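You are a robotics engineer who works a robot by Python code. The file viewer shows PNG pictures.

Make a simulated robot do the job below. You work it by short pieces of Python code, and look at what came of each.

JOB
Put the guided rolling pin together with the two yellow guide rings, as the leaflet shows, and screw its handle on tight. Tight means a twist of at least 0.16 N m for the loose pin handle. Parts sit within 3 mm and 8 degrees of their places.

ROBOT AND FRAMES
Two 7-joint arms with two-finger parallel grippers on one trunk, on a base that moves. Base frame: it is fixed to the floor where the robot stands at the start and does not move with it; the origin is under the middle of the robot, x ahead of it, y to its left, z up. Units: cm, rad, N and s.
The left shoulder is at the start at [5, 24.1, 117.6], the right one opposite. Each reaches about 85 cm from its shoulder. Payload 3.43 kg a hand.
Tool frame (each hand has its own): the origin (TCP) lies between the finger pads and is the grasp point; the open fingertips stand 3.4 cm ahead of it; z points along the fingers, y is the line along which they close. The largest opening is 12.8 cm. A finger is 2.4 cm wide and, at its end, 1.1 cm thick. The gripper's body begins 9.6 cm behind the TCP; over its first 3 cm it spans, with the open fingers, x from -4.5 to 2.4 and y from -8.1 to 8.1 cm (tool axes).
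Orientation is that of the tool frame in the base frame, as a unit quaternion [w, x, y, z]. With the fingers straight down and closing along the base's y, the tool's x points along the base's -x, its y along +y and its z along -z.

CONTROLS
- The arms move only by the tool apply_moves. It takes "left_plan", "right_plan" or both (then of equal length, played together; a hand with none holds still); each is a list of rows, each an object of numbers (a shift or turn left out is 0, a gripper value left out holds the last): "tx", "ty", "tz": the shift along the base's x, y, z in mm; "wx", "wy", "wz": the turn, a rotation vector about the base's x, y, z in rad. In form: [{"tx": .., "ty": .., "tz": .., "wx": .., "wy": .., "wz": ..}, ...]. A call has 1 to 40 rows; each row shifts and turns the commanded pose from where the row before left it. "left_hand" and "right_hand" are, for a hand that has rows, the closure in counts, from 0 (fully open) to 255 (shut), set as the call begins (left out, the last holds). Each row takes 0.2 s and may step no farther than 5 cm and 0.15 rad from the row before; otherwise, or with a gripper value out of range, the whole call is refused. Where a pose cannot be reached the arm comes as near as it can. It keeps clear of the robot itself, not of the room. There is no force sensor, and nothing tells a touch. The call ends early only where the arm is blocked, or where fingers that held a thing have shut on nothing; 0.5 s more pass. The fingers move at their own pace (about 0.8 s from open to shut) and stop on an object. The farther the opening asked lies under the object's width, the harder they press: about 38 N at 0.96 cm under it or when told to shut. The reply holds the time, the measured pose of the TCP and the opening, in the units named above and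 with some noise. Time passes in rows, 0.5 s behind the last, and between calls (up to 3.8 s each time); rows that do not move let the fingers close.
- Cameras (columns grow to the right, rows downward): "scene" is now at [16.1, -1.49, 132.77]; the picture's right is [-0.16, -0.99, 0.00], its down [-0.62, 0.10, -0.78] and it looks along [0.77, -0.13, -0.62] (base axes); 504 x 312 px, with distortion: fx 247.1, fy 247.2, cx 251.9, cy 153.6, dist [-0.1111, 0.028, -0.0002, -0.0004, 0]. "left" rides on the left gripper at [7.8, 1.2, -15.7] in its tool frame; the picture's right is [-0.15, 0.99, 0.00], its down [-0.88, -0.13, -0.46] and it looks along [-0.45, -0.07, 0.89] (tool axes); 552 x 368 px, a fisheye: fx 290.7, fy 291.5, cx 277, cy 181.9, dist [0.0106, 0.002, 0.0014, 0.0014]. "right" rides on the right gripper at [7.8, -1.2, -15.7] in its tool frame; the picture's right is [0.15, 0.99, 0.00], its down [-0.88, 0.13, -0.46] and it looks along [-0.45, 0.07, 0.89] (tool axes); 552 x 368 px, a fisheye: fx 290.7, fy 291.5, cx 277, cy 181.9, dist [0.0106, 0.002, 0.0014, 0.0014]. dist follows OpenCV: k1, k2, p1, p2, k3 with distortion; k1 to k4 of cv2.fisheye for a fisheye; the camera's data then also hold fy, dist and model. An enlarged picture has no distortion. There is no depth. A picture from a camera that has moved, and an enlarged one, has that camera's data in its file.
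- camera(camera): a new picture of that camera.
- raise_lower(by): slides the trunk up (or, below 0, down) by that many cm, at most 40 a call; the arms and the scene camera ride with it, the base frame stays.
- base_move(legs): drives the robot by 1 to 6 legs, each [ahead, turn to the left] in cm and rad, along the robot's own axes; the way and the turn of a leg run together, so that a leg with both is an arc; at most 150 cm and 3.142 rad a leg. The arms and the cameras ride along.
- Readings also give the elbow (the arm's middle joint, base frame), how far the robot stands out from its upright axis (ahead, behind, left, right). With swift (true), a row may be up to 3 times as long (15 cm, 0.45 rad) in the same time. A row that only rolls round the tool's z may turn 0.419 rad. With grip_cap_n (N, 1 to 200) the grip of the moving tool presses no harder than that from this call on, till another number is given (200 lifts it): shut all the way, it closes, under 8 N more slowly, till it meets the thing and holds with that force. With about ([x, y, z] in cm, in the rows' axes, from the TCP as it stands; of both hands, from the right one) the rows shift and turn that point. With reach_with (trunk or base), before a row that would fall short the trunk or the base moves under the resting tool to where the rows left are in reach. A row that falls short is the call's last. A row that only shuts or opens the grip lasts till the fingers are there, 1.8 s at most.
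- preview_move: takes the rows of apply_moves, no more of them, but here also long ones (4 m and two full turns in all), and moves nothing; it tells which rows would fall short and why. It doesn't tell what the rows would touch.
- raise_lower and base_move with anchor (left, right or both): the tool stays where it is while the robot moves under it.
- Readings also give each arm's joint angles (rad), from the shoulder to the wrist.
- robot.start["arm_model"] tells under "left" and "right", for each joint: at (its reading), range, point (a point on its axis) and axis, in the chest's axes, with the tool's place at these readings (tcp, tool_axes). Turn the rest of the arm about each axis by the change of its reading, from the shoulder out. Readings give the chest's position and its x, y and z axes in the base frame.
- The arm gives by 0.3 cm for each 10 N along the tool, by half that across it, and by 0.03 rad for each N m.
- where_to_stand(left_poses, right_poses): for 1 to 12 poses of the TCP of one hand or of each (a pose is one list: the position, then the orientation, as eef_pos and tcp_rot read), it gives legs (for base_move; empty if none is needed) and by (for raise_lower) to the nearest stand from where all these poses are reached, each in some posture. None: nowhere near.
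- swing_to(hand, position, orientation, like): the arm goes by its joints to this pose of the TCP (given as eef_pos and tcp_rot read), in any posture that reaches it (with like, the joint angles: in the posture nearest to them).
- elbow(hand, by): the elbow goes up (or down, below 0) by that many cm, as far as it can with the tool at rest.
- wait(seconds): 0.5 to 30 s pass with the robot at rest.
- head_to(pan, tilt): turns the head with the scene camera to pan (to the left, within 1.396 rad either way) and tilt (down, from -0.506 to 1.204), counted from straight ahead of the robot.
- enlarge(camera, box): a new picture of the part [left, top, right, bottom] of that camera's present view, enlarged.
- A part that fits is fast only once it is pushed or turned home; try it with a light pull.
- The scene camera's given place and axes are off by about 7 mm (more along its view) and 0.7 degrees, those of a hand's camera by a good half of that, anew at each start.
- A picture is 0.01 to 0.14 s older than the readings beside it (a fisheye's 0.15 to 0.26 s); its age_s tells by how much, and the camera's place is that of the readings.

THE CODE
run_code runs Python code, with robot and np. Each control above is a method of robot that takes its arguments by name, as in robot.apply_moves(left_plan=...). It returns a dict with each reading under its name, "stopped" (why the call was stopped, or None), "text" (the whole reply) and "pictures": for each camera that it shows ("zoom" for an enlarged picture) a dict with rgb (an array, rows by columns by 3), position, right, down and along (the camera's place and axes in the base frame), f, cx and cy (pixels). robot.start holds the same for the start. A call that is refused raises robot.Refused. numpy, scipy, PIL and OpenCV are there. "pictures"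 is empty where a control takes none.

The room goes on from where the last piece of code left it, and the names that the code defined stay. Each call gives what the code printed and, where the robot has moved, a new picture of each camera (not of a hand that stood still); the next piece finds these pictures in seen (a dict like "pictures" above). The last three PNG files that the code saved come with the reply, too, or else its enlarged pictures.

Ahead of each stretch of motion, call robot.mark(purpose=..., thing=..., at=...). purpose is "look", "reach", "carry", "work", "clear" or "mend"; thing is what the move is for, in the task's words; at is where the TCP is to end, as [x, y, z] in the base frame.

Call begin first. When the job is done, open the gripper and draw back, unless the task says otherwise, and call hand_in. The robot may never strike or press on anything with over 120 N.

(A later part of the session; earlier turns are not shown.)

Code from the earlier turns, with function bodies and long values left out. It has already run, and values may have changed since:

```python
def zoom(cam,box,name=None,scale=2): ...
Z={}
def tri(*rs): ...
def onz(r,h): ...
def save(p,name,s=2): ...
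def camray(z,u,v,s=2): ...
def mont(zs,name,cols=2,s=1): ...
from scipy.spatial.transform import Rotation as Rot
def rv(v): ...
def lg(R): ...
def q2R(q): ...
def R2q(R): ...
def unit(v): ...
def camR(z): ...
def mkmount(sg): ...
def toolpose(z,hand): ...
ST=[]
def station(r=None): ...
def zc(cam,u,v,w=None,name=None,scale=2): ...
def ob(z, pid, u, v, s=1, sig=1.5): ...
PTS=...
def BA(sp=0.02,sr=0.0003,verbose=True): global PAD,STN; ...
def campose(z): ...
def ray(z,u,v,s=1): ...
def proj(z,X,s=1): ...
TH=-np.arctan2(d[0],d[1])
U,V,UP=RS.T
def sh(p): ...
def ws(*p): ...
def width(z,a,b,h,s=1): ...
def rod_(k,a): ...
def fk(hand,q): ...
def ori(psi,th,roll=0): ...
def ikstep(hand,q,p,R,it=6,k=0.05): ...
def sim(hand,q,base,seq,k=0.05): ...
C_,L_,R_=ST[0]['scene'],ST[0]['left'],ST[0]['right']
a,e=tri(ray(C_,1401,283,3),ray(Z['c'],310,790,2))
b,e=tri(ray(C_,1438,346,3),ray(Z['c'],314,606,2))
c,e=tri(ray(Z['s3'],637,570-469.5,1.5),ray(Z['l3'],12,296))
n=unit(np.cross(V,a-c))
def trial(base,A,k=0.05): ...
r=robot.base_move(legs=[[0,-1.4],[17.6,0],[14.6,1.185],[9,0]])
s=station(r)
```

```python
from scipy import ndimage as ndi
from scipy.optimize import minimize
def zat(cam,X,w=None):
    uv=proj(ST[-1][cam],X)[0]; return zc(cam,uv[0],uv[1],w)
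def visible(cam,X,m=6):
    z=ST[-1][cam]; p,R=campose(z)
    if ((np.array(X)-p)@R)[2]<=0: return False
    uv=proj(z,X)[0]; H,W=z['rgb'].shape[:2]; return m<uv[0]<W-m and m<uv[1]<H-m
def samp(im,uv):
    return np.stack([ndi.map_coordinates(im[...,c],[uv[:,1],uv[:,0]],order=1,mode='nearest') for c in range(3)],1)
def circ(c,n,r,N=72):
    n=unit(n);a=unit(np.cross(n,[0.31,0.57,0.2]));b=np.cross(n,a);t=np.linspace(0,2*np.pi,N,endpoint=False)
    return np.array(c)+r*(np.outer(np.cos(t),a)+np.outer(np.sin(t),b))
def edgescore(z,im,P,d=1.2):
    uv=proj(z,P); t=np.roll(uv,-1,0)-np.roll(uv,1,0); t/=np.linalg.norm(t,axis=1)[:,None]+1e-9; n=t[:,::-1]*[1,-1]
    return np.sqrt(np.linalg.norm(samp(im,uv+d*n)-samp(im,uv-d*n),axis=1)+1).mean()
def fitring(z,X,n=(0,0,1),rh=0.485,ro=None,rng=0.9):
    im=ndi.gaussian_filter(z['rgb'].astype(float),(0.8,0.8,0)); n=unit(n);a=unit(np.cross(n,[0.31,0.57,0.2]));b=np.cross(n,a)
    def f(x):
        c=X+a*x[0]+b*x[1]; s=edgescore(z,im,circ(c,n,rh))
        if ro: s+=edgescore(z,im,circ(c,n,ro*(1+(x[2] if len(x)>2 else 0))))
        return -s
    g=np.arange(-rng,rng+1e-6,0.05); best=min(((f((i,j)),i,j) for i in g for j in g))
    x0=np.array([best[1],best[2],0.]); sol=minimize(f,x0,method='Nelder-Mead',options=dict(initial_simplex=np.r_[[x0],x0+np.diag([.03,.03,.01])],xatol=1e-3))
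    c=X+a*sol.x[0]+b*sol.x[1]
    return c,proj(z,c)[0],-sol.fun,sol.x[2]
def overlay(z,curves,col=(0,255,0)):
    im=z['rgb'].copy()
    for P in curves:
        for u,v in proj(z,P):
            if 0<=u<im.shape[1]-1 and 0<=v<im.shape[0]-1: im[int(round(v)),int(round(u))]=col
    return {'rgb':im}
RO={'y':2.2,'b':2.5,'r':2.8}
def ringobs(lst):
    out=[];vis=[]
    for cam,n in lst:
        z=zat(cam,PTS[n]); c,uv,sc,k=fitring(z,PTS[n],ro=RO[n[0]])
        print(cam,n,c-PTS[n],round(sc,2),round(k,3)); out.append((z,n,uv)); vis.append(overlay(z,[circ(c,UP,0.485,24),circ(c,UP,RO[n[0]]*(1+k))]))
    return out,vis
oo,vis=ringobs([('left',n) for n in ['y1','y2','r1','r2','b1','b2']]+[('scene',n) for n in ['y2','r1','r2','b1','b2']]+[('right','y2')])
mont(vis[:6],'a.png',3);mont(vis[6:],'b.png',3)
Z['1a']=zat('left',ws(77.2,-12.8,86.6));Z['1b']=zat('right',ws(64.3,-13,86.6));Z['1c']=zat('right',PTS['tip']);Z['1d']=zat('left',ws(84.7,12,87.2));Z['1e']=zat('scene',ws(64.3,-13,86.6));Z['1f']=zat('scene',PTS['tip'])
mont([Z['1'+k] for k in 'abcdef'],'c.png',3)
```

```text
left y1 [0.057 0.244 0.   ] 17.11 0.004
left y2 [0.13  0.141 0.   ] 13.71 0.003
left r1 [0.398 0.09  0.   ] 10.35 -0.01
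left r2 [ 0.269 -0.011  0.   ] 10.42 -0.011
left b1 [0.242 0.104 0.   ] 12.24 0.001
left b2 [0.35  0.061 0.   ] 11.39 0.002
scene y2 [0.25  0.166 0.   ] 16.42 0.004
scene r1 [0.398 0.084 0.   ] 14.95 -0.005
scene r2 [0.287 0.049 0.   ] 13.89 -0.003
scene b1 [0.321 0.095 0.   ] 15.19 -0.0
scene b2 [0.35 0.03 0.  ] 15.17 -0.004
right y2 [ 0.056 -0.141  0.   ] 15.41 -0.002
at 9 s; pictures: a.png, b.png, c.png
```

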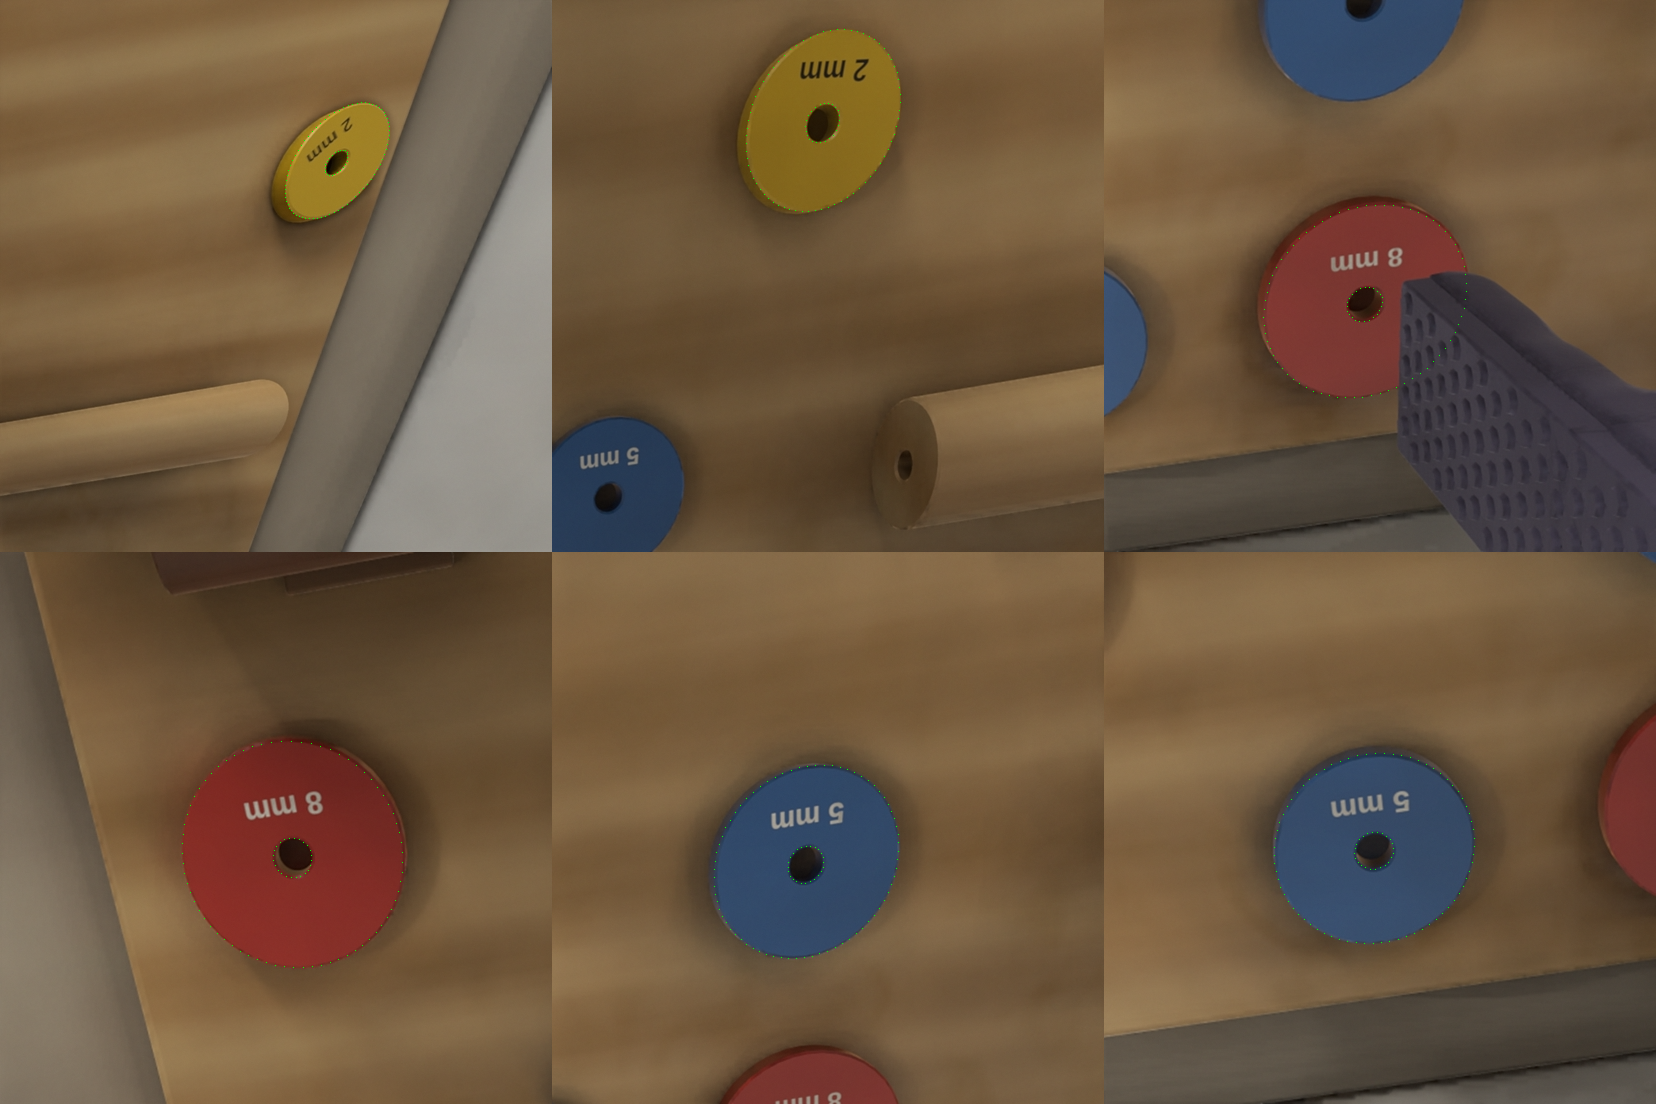

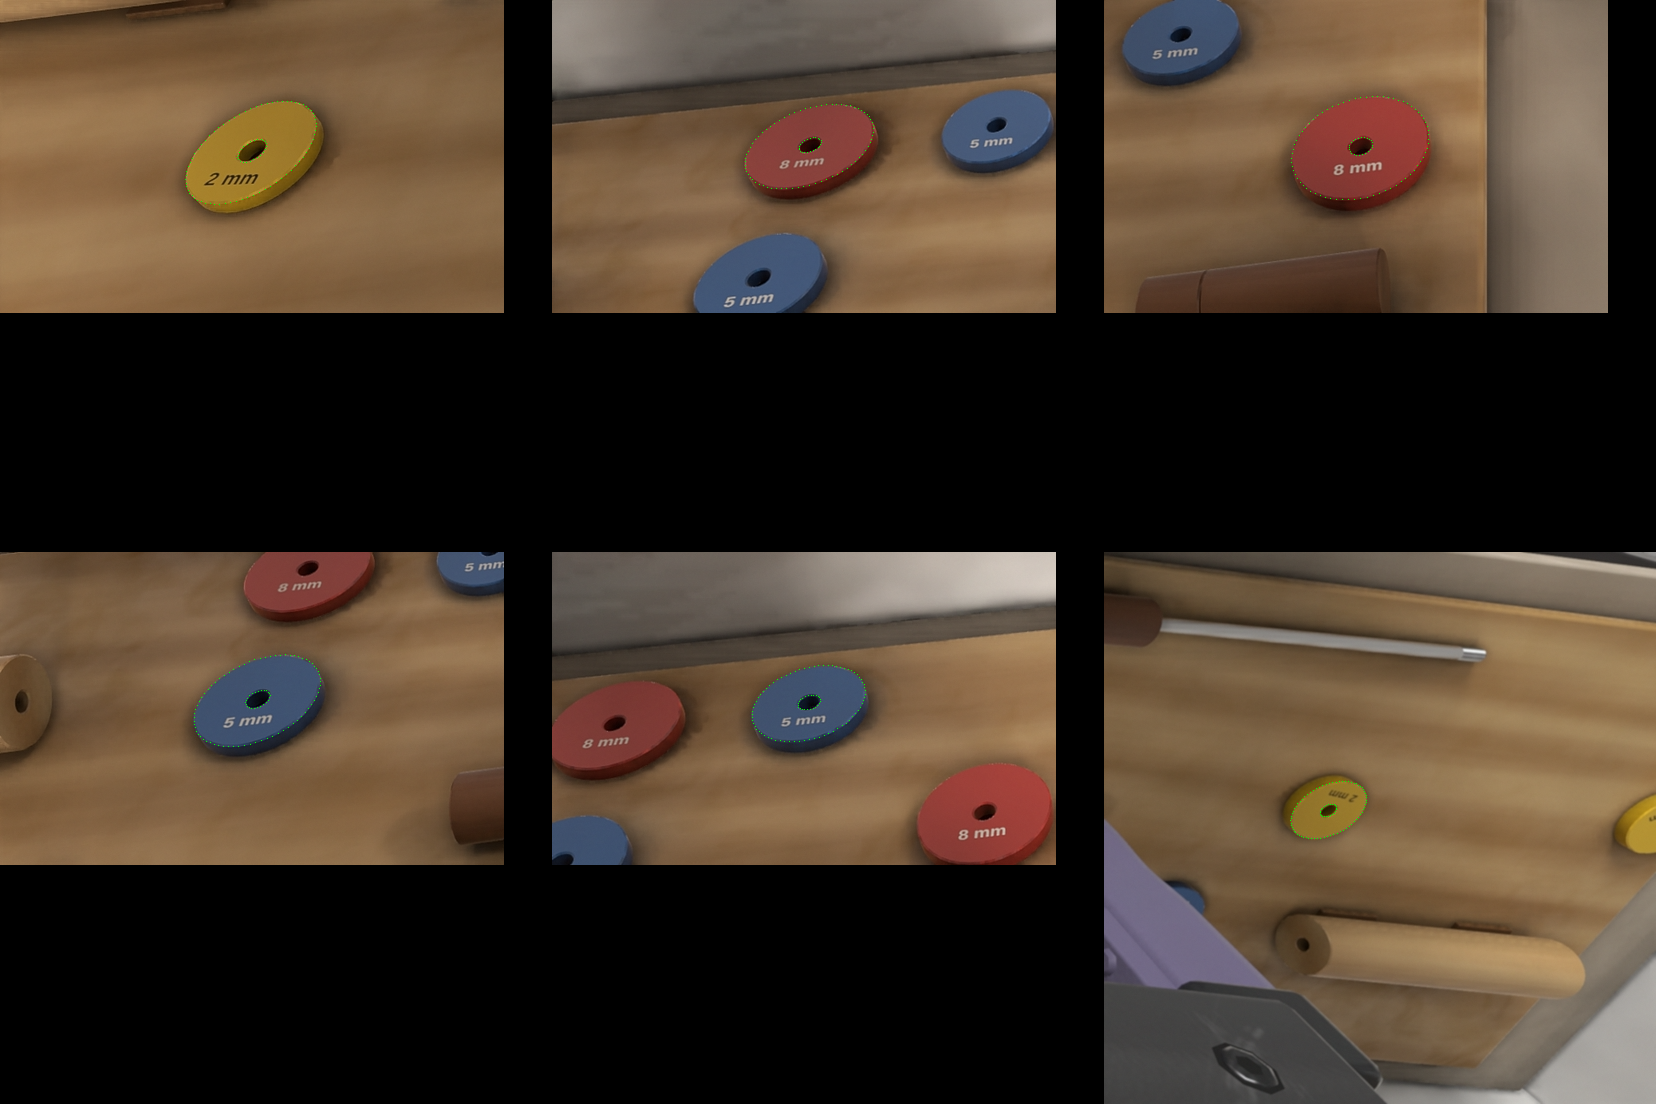

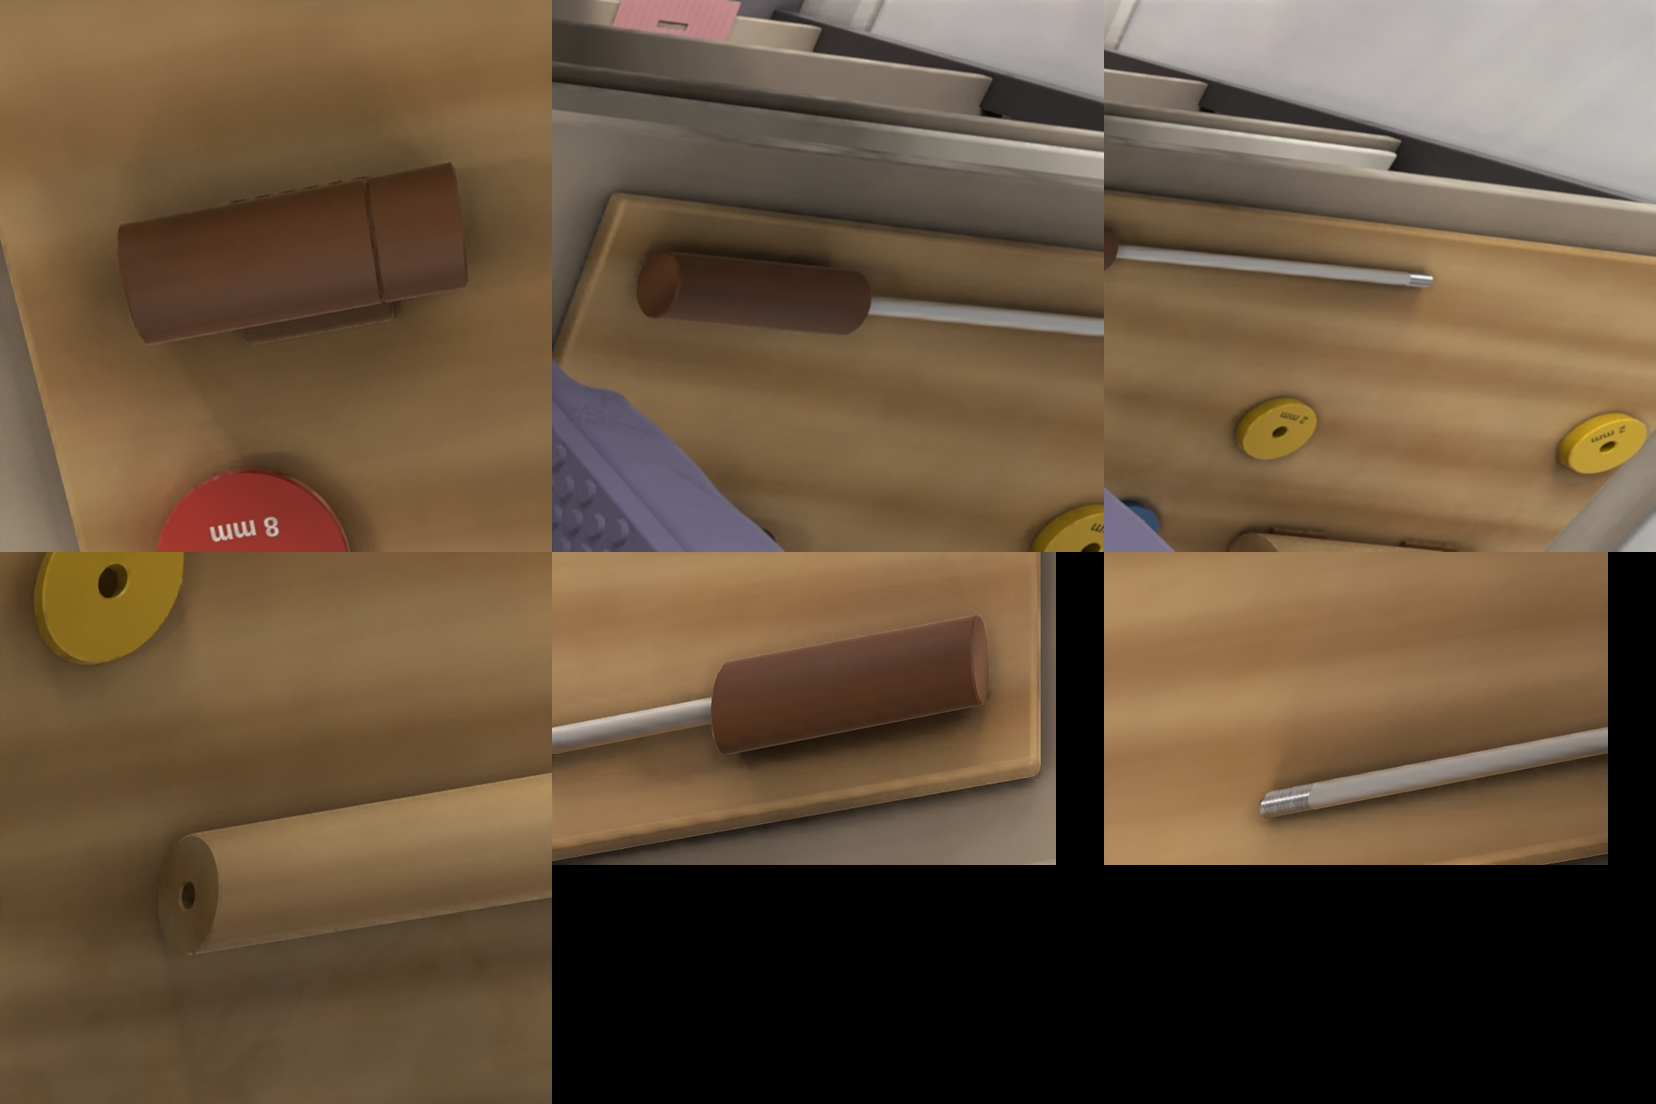

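```python
for z,n,uv in oo: ob(z,n,*uv,sig=1.0)
ob(Z['1c'],'y1',1607.5-1104,446);ob(Z['1c'],'tip',1431-1104,281.5,sig=2.5);ob(Z['1f'],'tip',1263-1104,806-552,sig=2.5)
PTS['barR']=ws(84.8,10.4,87.3);PTS['butt']=ws(64.5,-19,86.8)
ob(Z['1d'],'barR',187,895.5-552);ob(oo[11][0],'barR',1303-1104,944.5-552);ob(oo[9][0],'barR',21.5,701-552)
ob(Z['1b'],'butt',658.5-552,285);ob(Z['1e'],'butt',980-552,660-552)
BA()
for n in PTS: print(n,sh(PTS[n]))
def sil(z,a,b,r,N=24,t0=0.03,t1=0.97):
    # silhouette lines of a cylinder
    p,_=campose(z); d=unit(b-a); w=(p-a)-d*((p-a)@d); D=np.linalg.norm(w); w/=D; n=np.cross(d,w)
    t=np.linspace(t0,t1,N)[:,None]; c=r/D; s_=np.sqrt(1-c*c)
    return [a+(b-a)*t+r*(c*w+k*s_*n) for k in (1,-1)]
def cylc(z,a,b,r): return sil(z,a,b,r,60)+[circ(a,b-a,r),circ(b,b-a,r)]
vis=[]
for k in ['1b','1e','l3','r1']: vis.append(overlay(Z[k],cylc(Z[k],PTS['butt'],PTS['rodbase'],1.35)+cylc(Z[k],PTS['rodbase'],PTS['tip'],0.4)))
for k in ['1a','l2']: vis.append(overlay(Z[k],cylc(Z[k],PTS['hole'],PTS['hole']-V*8.5,1.35)))
mont(vis,'a.png',3)
vis=[overlay(z,cylc(z,PTS['barR'],PTS['barR']+V*18,2.0)) for z in [Z['a'],Z['f'],Z['1d'],oo[0][0],oo[11][0]]]
mont(vis,'b.png',3)
```

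```text
cost 49.244270233797955 nobs 61 pad [1.171 0.053 3.369]
scene [-0.043  0.312  1.011] [ 0.106 -0.507 -0.82 ] sd [0.069 0.066 0.06 ] [0.062 0.07  0.039]
left [-0.59  -0.086  0.856] [-0.176 -0.48  -0.443] sd [0.04  0.056 0.083] [0.122 0.085 0.057]
right [-0.273  0.169  0.55 ] [-0.327 -0.116  0.09 ] sd [0.038 0.049 0.089] [0.083 0.067 0.058]
y1 [78.684 13.356 86.055] [0.082 0.052 0.094]
r2 [ 79.874 -33.301  86.055] [0.067 0.04  0.095]
hole [ 73.769 -24.803  86.767] [0.153 0.125 0.177]
BR [ 90.892 -40.776  85.207] [0.303 0.263 0.199]
FL [67.352 19.433 85.208] [0.154 0.104 0.199]
FR [ 55.916 -33.029  85.205] [0.141 0.124 0.197]
rodbase [ 60.829 -23.66   86.695] [0.127 0.116 0.186]
tip [65.13  -3.059 85.847] [0.076 0.054 0.116]
knob [ 61.697 -38.327  59.816] [0.343 0.221 0.567]
pink [73.34  10.073 57.948] [0.682 0.31  0.935]
purp [67.6   -0.665 57.889] [0.421 0.134 0.64 ]
y2 [75.504 -8.529 86.055] [0.065 0.044 0.095]
r1 [ 91.351 -18.358  86.055] [0.083 0.043 0.095]
b1 [ 83.485 -16.655  86.056] [0.071 0.041 0.095]
b2 [ 89.513 -26.662  86.055] [0.079 0.04  0.095]
barR [85.665 -7.921 87.378] [0.104 0.087 0.153]
butt [ 59.18  -32.06   86.988] [0.107 0.07  0.209]
big []
y1 [74.019 29.848 86.055]
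r2 [ 85.142 -15.479  86.055]
hole [77.364 -8.481 86.767]
BR [ 97.503 -20.43   85.207]
FL [61.65  33.365 85.208]
FR [ 61.678 -20.33   85.205]
rodbase [ 64.478 -10.127  86.695]
tip [64.281 10.917 85.847]
knob [ 68.457 -24.271  59.816]
pink [69.498 25.499 57.948]
purp [66.183 13.783 57.889]
y2 [75.585  7.788 86.055]
r1 [93.164  1.569 86.055]
b1 [85.116  1.553 86.056]
b2 [93.141 -6.935 86.055]
barR [85.381 10.552 87.378]
butt [ 64.66  -18.685  86.988]
at 9 s; pictures: a.png, b.png
```

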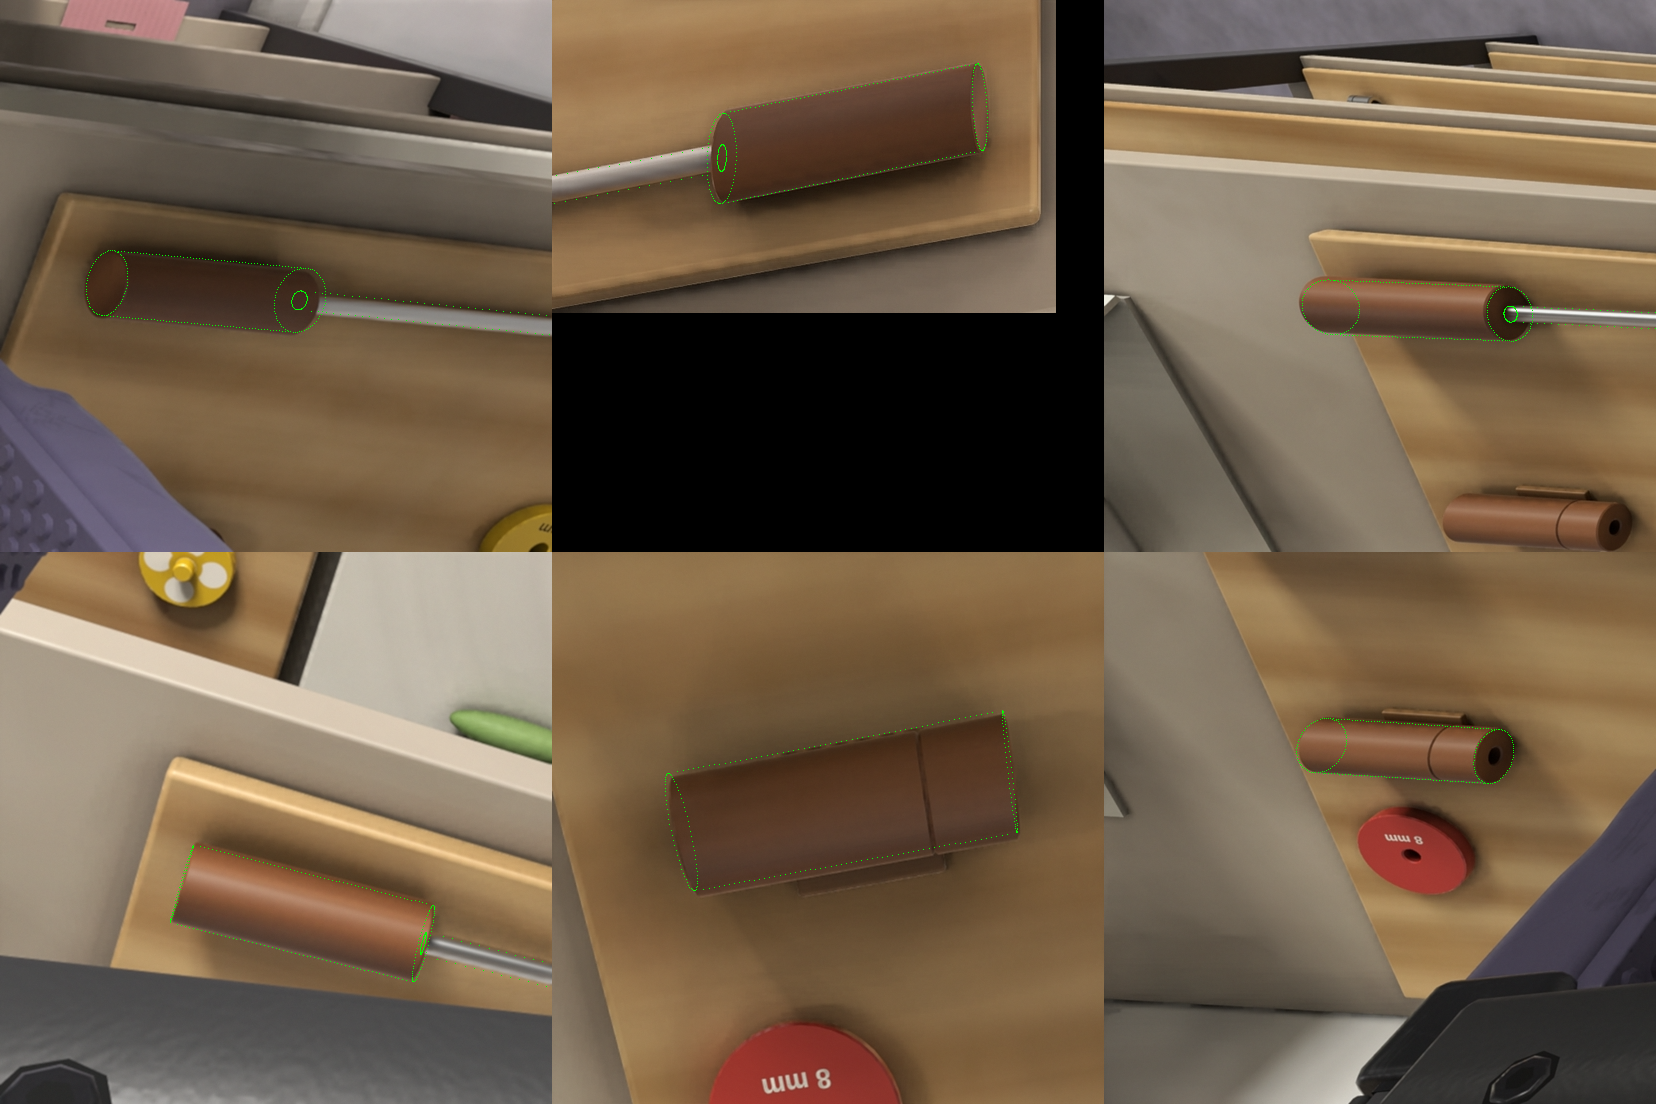

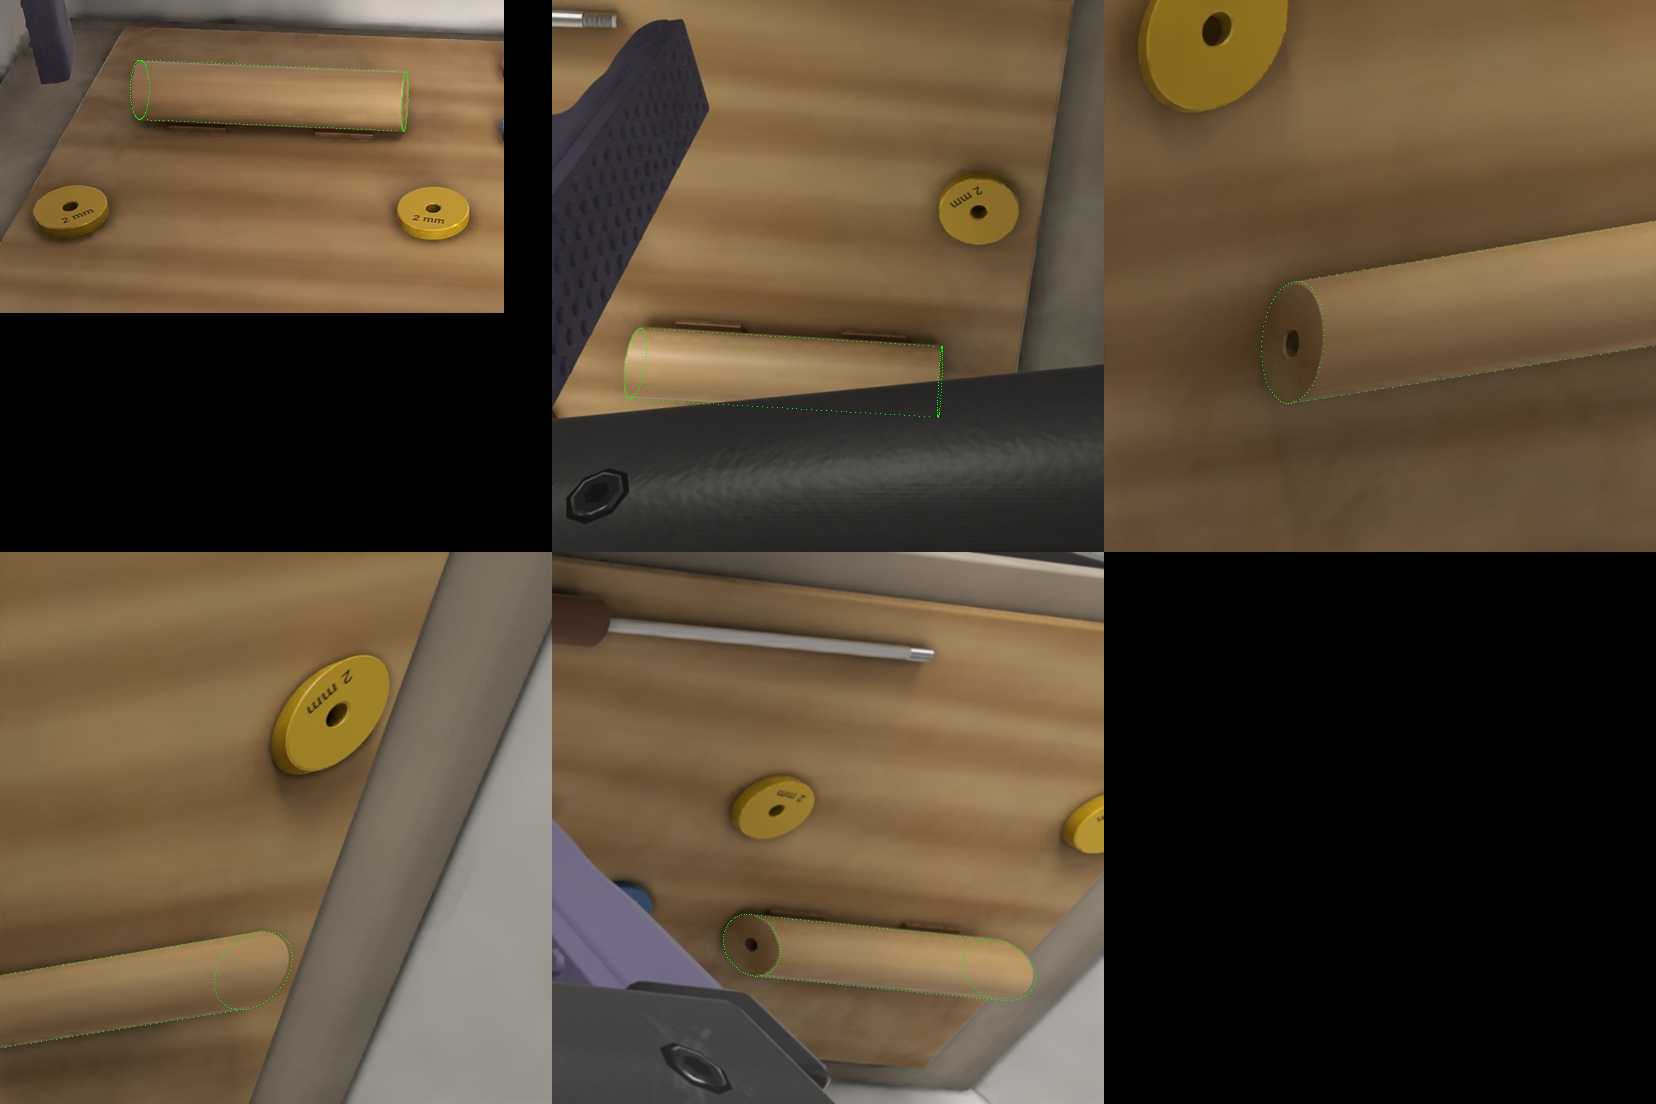

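```python
def dense(p0,R0,wps,vs=4.5,wsd=0.135,sm=1.0):
    P=[np.array(p0,float)];Q=[Rot.from_matrix(R0).as_quat()];Rl=R0
    for w in wps:
        p,R=np.array(w[0],float),w[1]; k=w[2] if len(w)>2 else 1.0
        dw=lg(R@Rl.T); pl=P[-1]; n=max(1,int(np.ceil(20*max(np.linalg.norm(p-pl)/vs,np.linalg.norm(dw)/wsd)/k)))
        for i in range(1,n+1):
            P.append(pl+(p-pl)*i/n); q=Rot.from_matrix(rv(dw*i/n)@Rl).as_quat(); Q.append(q if q@Q[-1]>0 else -q)
        Rl=R
    X=np.c_[np.array(P),np.array(Q)]; m=int(20*sm)
    if m>0:
        X=np.r_[np.repeat(X[:1],2*m,0),X,np.repeat(X[-1:],2*m,0)]
        X=ndi.uniform_filter1d(X,2*m+1,axis=0,mode='nearest')[m:-m]
    return X
def poses(p0,R0,wps,n=None,**k):
    X=dense(p0,R0,wps,**k); n=max(n or 0,int(np.ceil((len(X)-1)/20)))
    t=np.linspace(0,len(X)-1,n+1); Y=np.stack([np.interp(t,np.arange(len(X)),X[:,j]) for j in range(7)],1)
    return [(y[:3],Rot.from_quat(y[3:]).as_matrix()) for y in Y]
def torows(ps):
    out=[]
    for (p0,R0),(p1,R1) in zip(ps[:-1],ps[1:]):
        d=(p1-p0)*10;w=lg(R1@R0.T); out.append(dict(zip(['tx','ty','tz','wx','wy','wz'],[round(float(x),5) for x in np.r_[d,w]])))
    return out
def plan(h,wps,n=None,**k): return torows(poses(*ST[-1][h],wps,n,**k))
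def cnt(w): return int(round(np.clip(255*(1-w/12.8),0,255)))
ZR=dict(tx=0,ty=0,tz=0,wx=0,wy=0,wz=0)
def report(r):
    s=ST[-1]
    print('t',r['time_s'],'stopped',r['stopped'],'chest z',r['chest position'][2])
    for h,k in (('left','L'),('right','R')):
        print(h,'tcp',sh(s[k][0]),'cam-read',s[k][0]-r[h+'_eef_pos'],lg(s[k][1]@q2R(r[h+'_tcp_rot']).T),'w',r[h+'_grip_width'],'\n   q',r[h+'_joint angles'],'elbow',sh(r[h+'_elbow']).round(1))
def go(L=None,R=None,lw=None,rw=None,**kw):
    n=max(len(L or []),len(R or []))
    if L is not None: kw['left_plan']=L+[ZR]*(n-len(L))
    if R is not None: kw['right_plan']=R+[ZR]*(n-len(R))
    if lw is not None: kw['left_hand']=cnt(lw)
    if rw is not None: kw['right_hand']=cnt(rw)
    r=robot.apply_moves(**kw); station(r); report(r); return r
def err(h,p,R):
    a,B=ST[-1][h]; print('err',h,sh(a-p),sh(lg(B@R.T)))
ax=unit(PTS['tip']-PTS['butt']); ty=unit(np.cross(-UP,ax)); Rg=np.array([ax,ty,np.cross(ax,ty)]).T
pg=PTS['butt']+ax*5.3-Rg[:,2]*2.3
print(sh(pg),lg(Rg@ori(-90,0).T))
Rhold=ori(50,90,180); phold=ws(65,-21,93)-Rhold[:,2]*2.3
Rring=ori(-75,30)
def ringgrasp(n,R,clear=0.13):
    # the lowest fingertip corner goes 0.25 cm behind the ring's centre, just above the board
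    c=PTS[n].copy(); c[2]=BZ+clear; hd=unit([R[0,2],R[1,2],0])
    return c-hd*0.25-R@np.array([1.19,0,3.39])
BZ=85.3
pr=ringgrasp('y2',Rring);print(sh(pr))
Rp=plan('R',[(pg+UP*12-V*3,Rg),(pg+UP*5,Rg)]); Lp=plan('L',[(pr+UP*5,Rring)],n=len(Rp))
print(len(Rp),len(Lp)); print(robot.preview_move(left_plan=Lp,right_plan=Rp)['text'])
full=plan('R',[(pg+UP*12-V*3,Rg),(pg,Rg),(pg+UP*5,Rg),(phold,Rhold)],vs=8,wsd=0.25);print(len(full));print(robot.preview_move(right_plan=full)['text'])
```

```text
[ 64.591 -13.301  89.082] [-0.038  0.008  0.013]
[75.348  8.671 88.961]
16 16
every row is in reach
18
every row is in reach
at 9 s; pictures: scene
```

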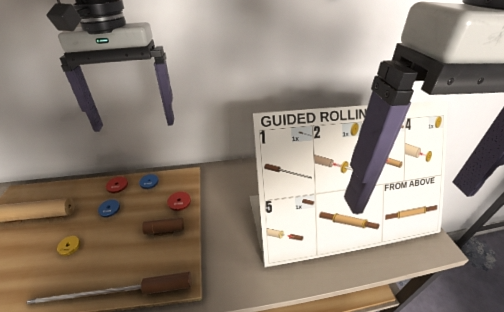

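```python
def mark(p,t,at): robot.mark(purpose=p,thing=t,at=[float(x) for x in at])
mark('reach','rolling pin axle with its fixed handle',pg)
r=go(Lp,Rp,lw=6.4,rw=5.5)
err('R',pg+UP*5,Rg);err('L',pr+UP*5,Rring)
```

```text
t 12.7 stopped None chest z 117.55
left tcp [75.438  8.723 93.993] cam-read [ 0.051 -0.015  0.103] [ 0.002 -0.    -0.002] w 6.38 
   q [1.724, 1.271, -1.862, 1.607, 2.08, -1.148, -1.1] elbow [ 43.5  28.4 118.9]
right tcp [ 64.361 -13.295  94.107] cam-read [ 0.039 -0.06   0.127] [-0.001  0.001  0.   ] w 5.52 
   q [1.817, -0.192, -1.822, 1.412, -1.281, 1.361, -0.063] elbow [ 61.  -41.  124.6]
err R [-0.23   0.006  0.025] [-0.    -0.002  0.   ]
err L [0.09  0.052 0.032] [-0.002 -0.001  0.   ]
at 13 s; pictures: scene, right, left
```

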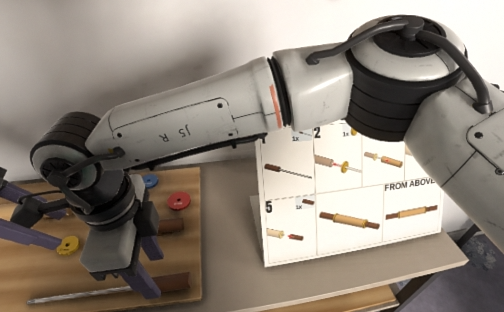

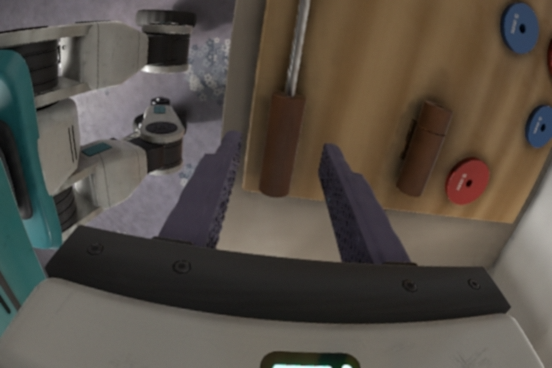

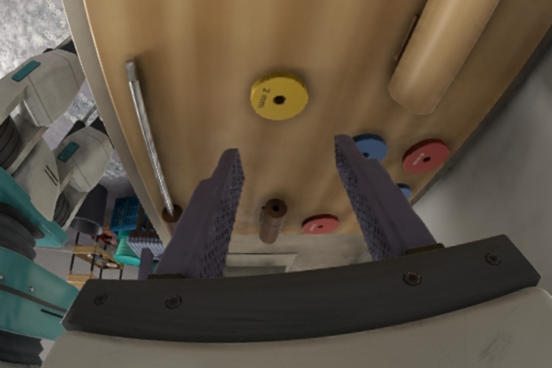

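```python
oo,vis=ringobs([('left',n) for n in ['y2','r1','r2']]+[('right',n) for n in ['r2','b1','b2']]+[('scene',n) for n in ['r2','y2']])
Z['2a']=zat('left',PTS['hole']);Z['2b']=zat('left',PTS['tip']);Z['2c']=zat('right',ws(64.5,-14,86.8),130)
mont(vis[:6],'a.png',3)
mont([overlay(Z['2a'],cylc(Z['2a'],PTS['hole'],PTS['hole']-V*8.5,1.35)),overlay(Z['2b'],cylc(Z['2b'],PTS['rodbase'],PTS['tip'],0.4)),overlay(Z['2c'],cylc(Z['2c'],PTS['butt'],PTS['butt']+ax*8.4,1.35))]+vis[6:],'b.png',3)
for i in range(3): print(ST[i]['scene']['position'],ST[i]['r']['chest position'],ST[i]['r']['robot x, y, heading'])
for c in ['left','right','scene']: print(r['pictures'][c]['position'] if c in r['pictures'] else None,ST[-1][c]['position'],seen[c]['position'],robot.camera(camera=c)['pictures'][c]['position'])
```

```text
left y2 [-0.062  0.072  0.   ] 10.54 -0.002
left r1 [-0.196  0.02   0.   ] 10.55 0.001
left r2 [-0.165 -0.05   0.   ] 13.57 -0.024
right r2 [-0.114  0.259  0.   ] 11.08 -0.009
right b1 [-0.165  0.143  0.   ] 12.41 -0.006
right b2 [-0.193  0.219  0.   ] 11.81 -0.005
scene r2 [0.013 0.031 0.   ] 14.22 -0.004
scene y2 [0.02  0.013 0.   ] 15.93 0.001
[ 16.1   -1.49 132.77] [0.15, -0.02, 117.48] [0.19, 0.08, 0.001]
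[ 36.24 -34.81 132.78] [20.9, -29.72, 117.52] [21.13, -29.62, -0.233]
[ 36.31 -34.83 132.73] [20.97, -29.72, 117.55] [21.16, -29.63, -0.233]
None [ 76.03   7.07 103.64] [ 76.03   7.07 103.64] [ 76.03   7.07 103.64]
None [ 60.57 -18.26 109.47] [ 60.57 -18.26 109.47] [ 60.57 -18.26 109.47]
None [ 36.31 -34.83 132.73] [ 36.31 -34.83 132.73] [ 36.31 -34.83 132.73]
at 13 s; pictures: a.png, b.png
```

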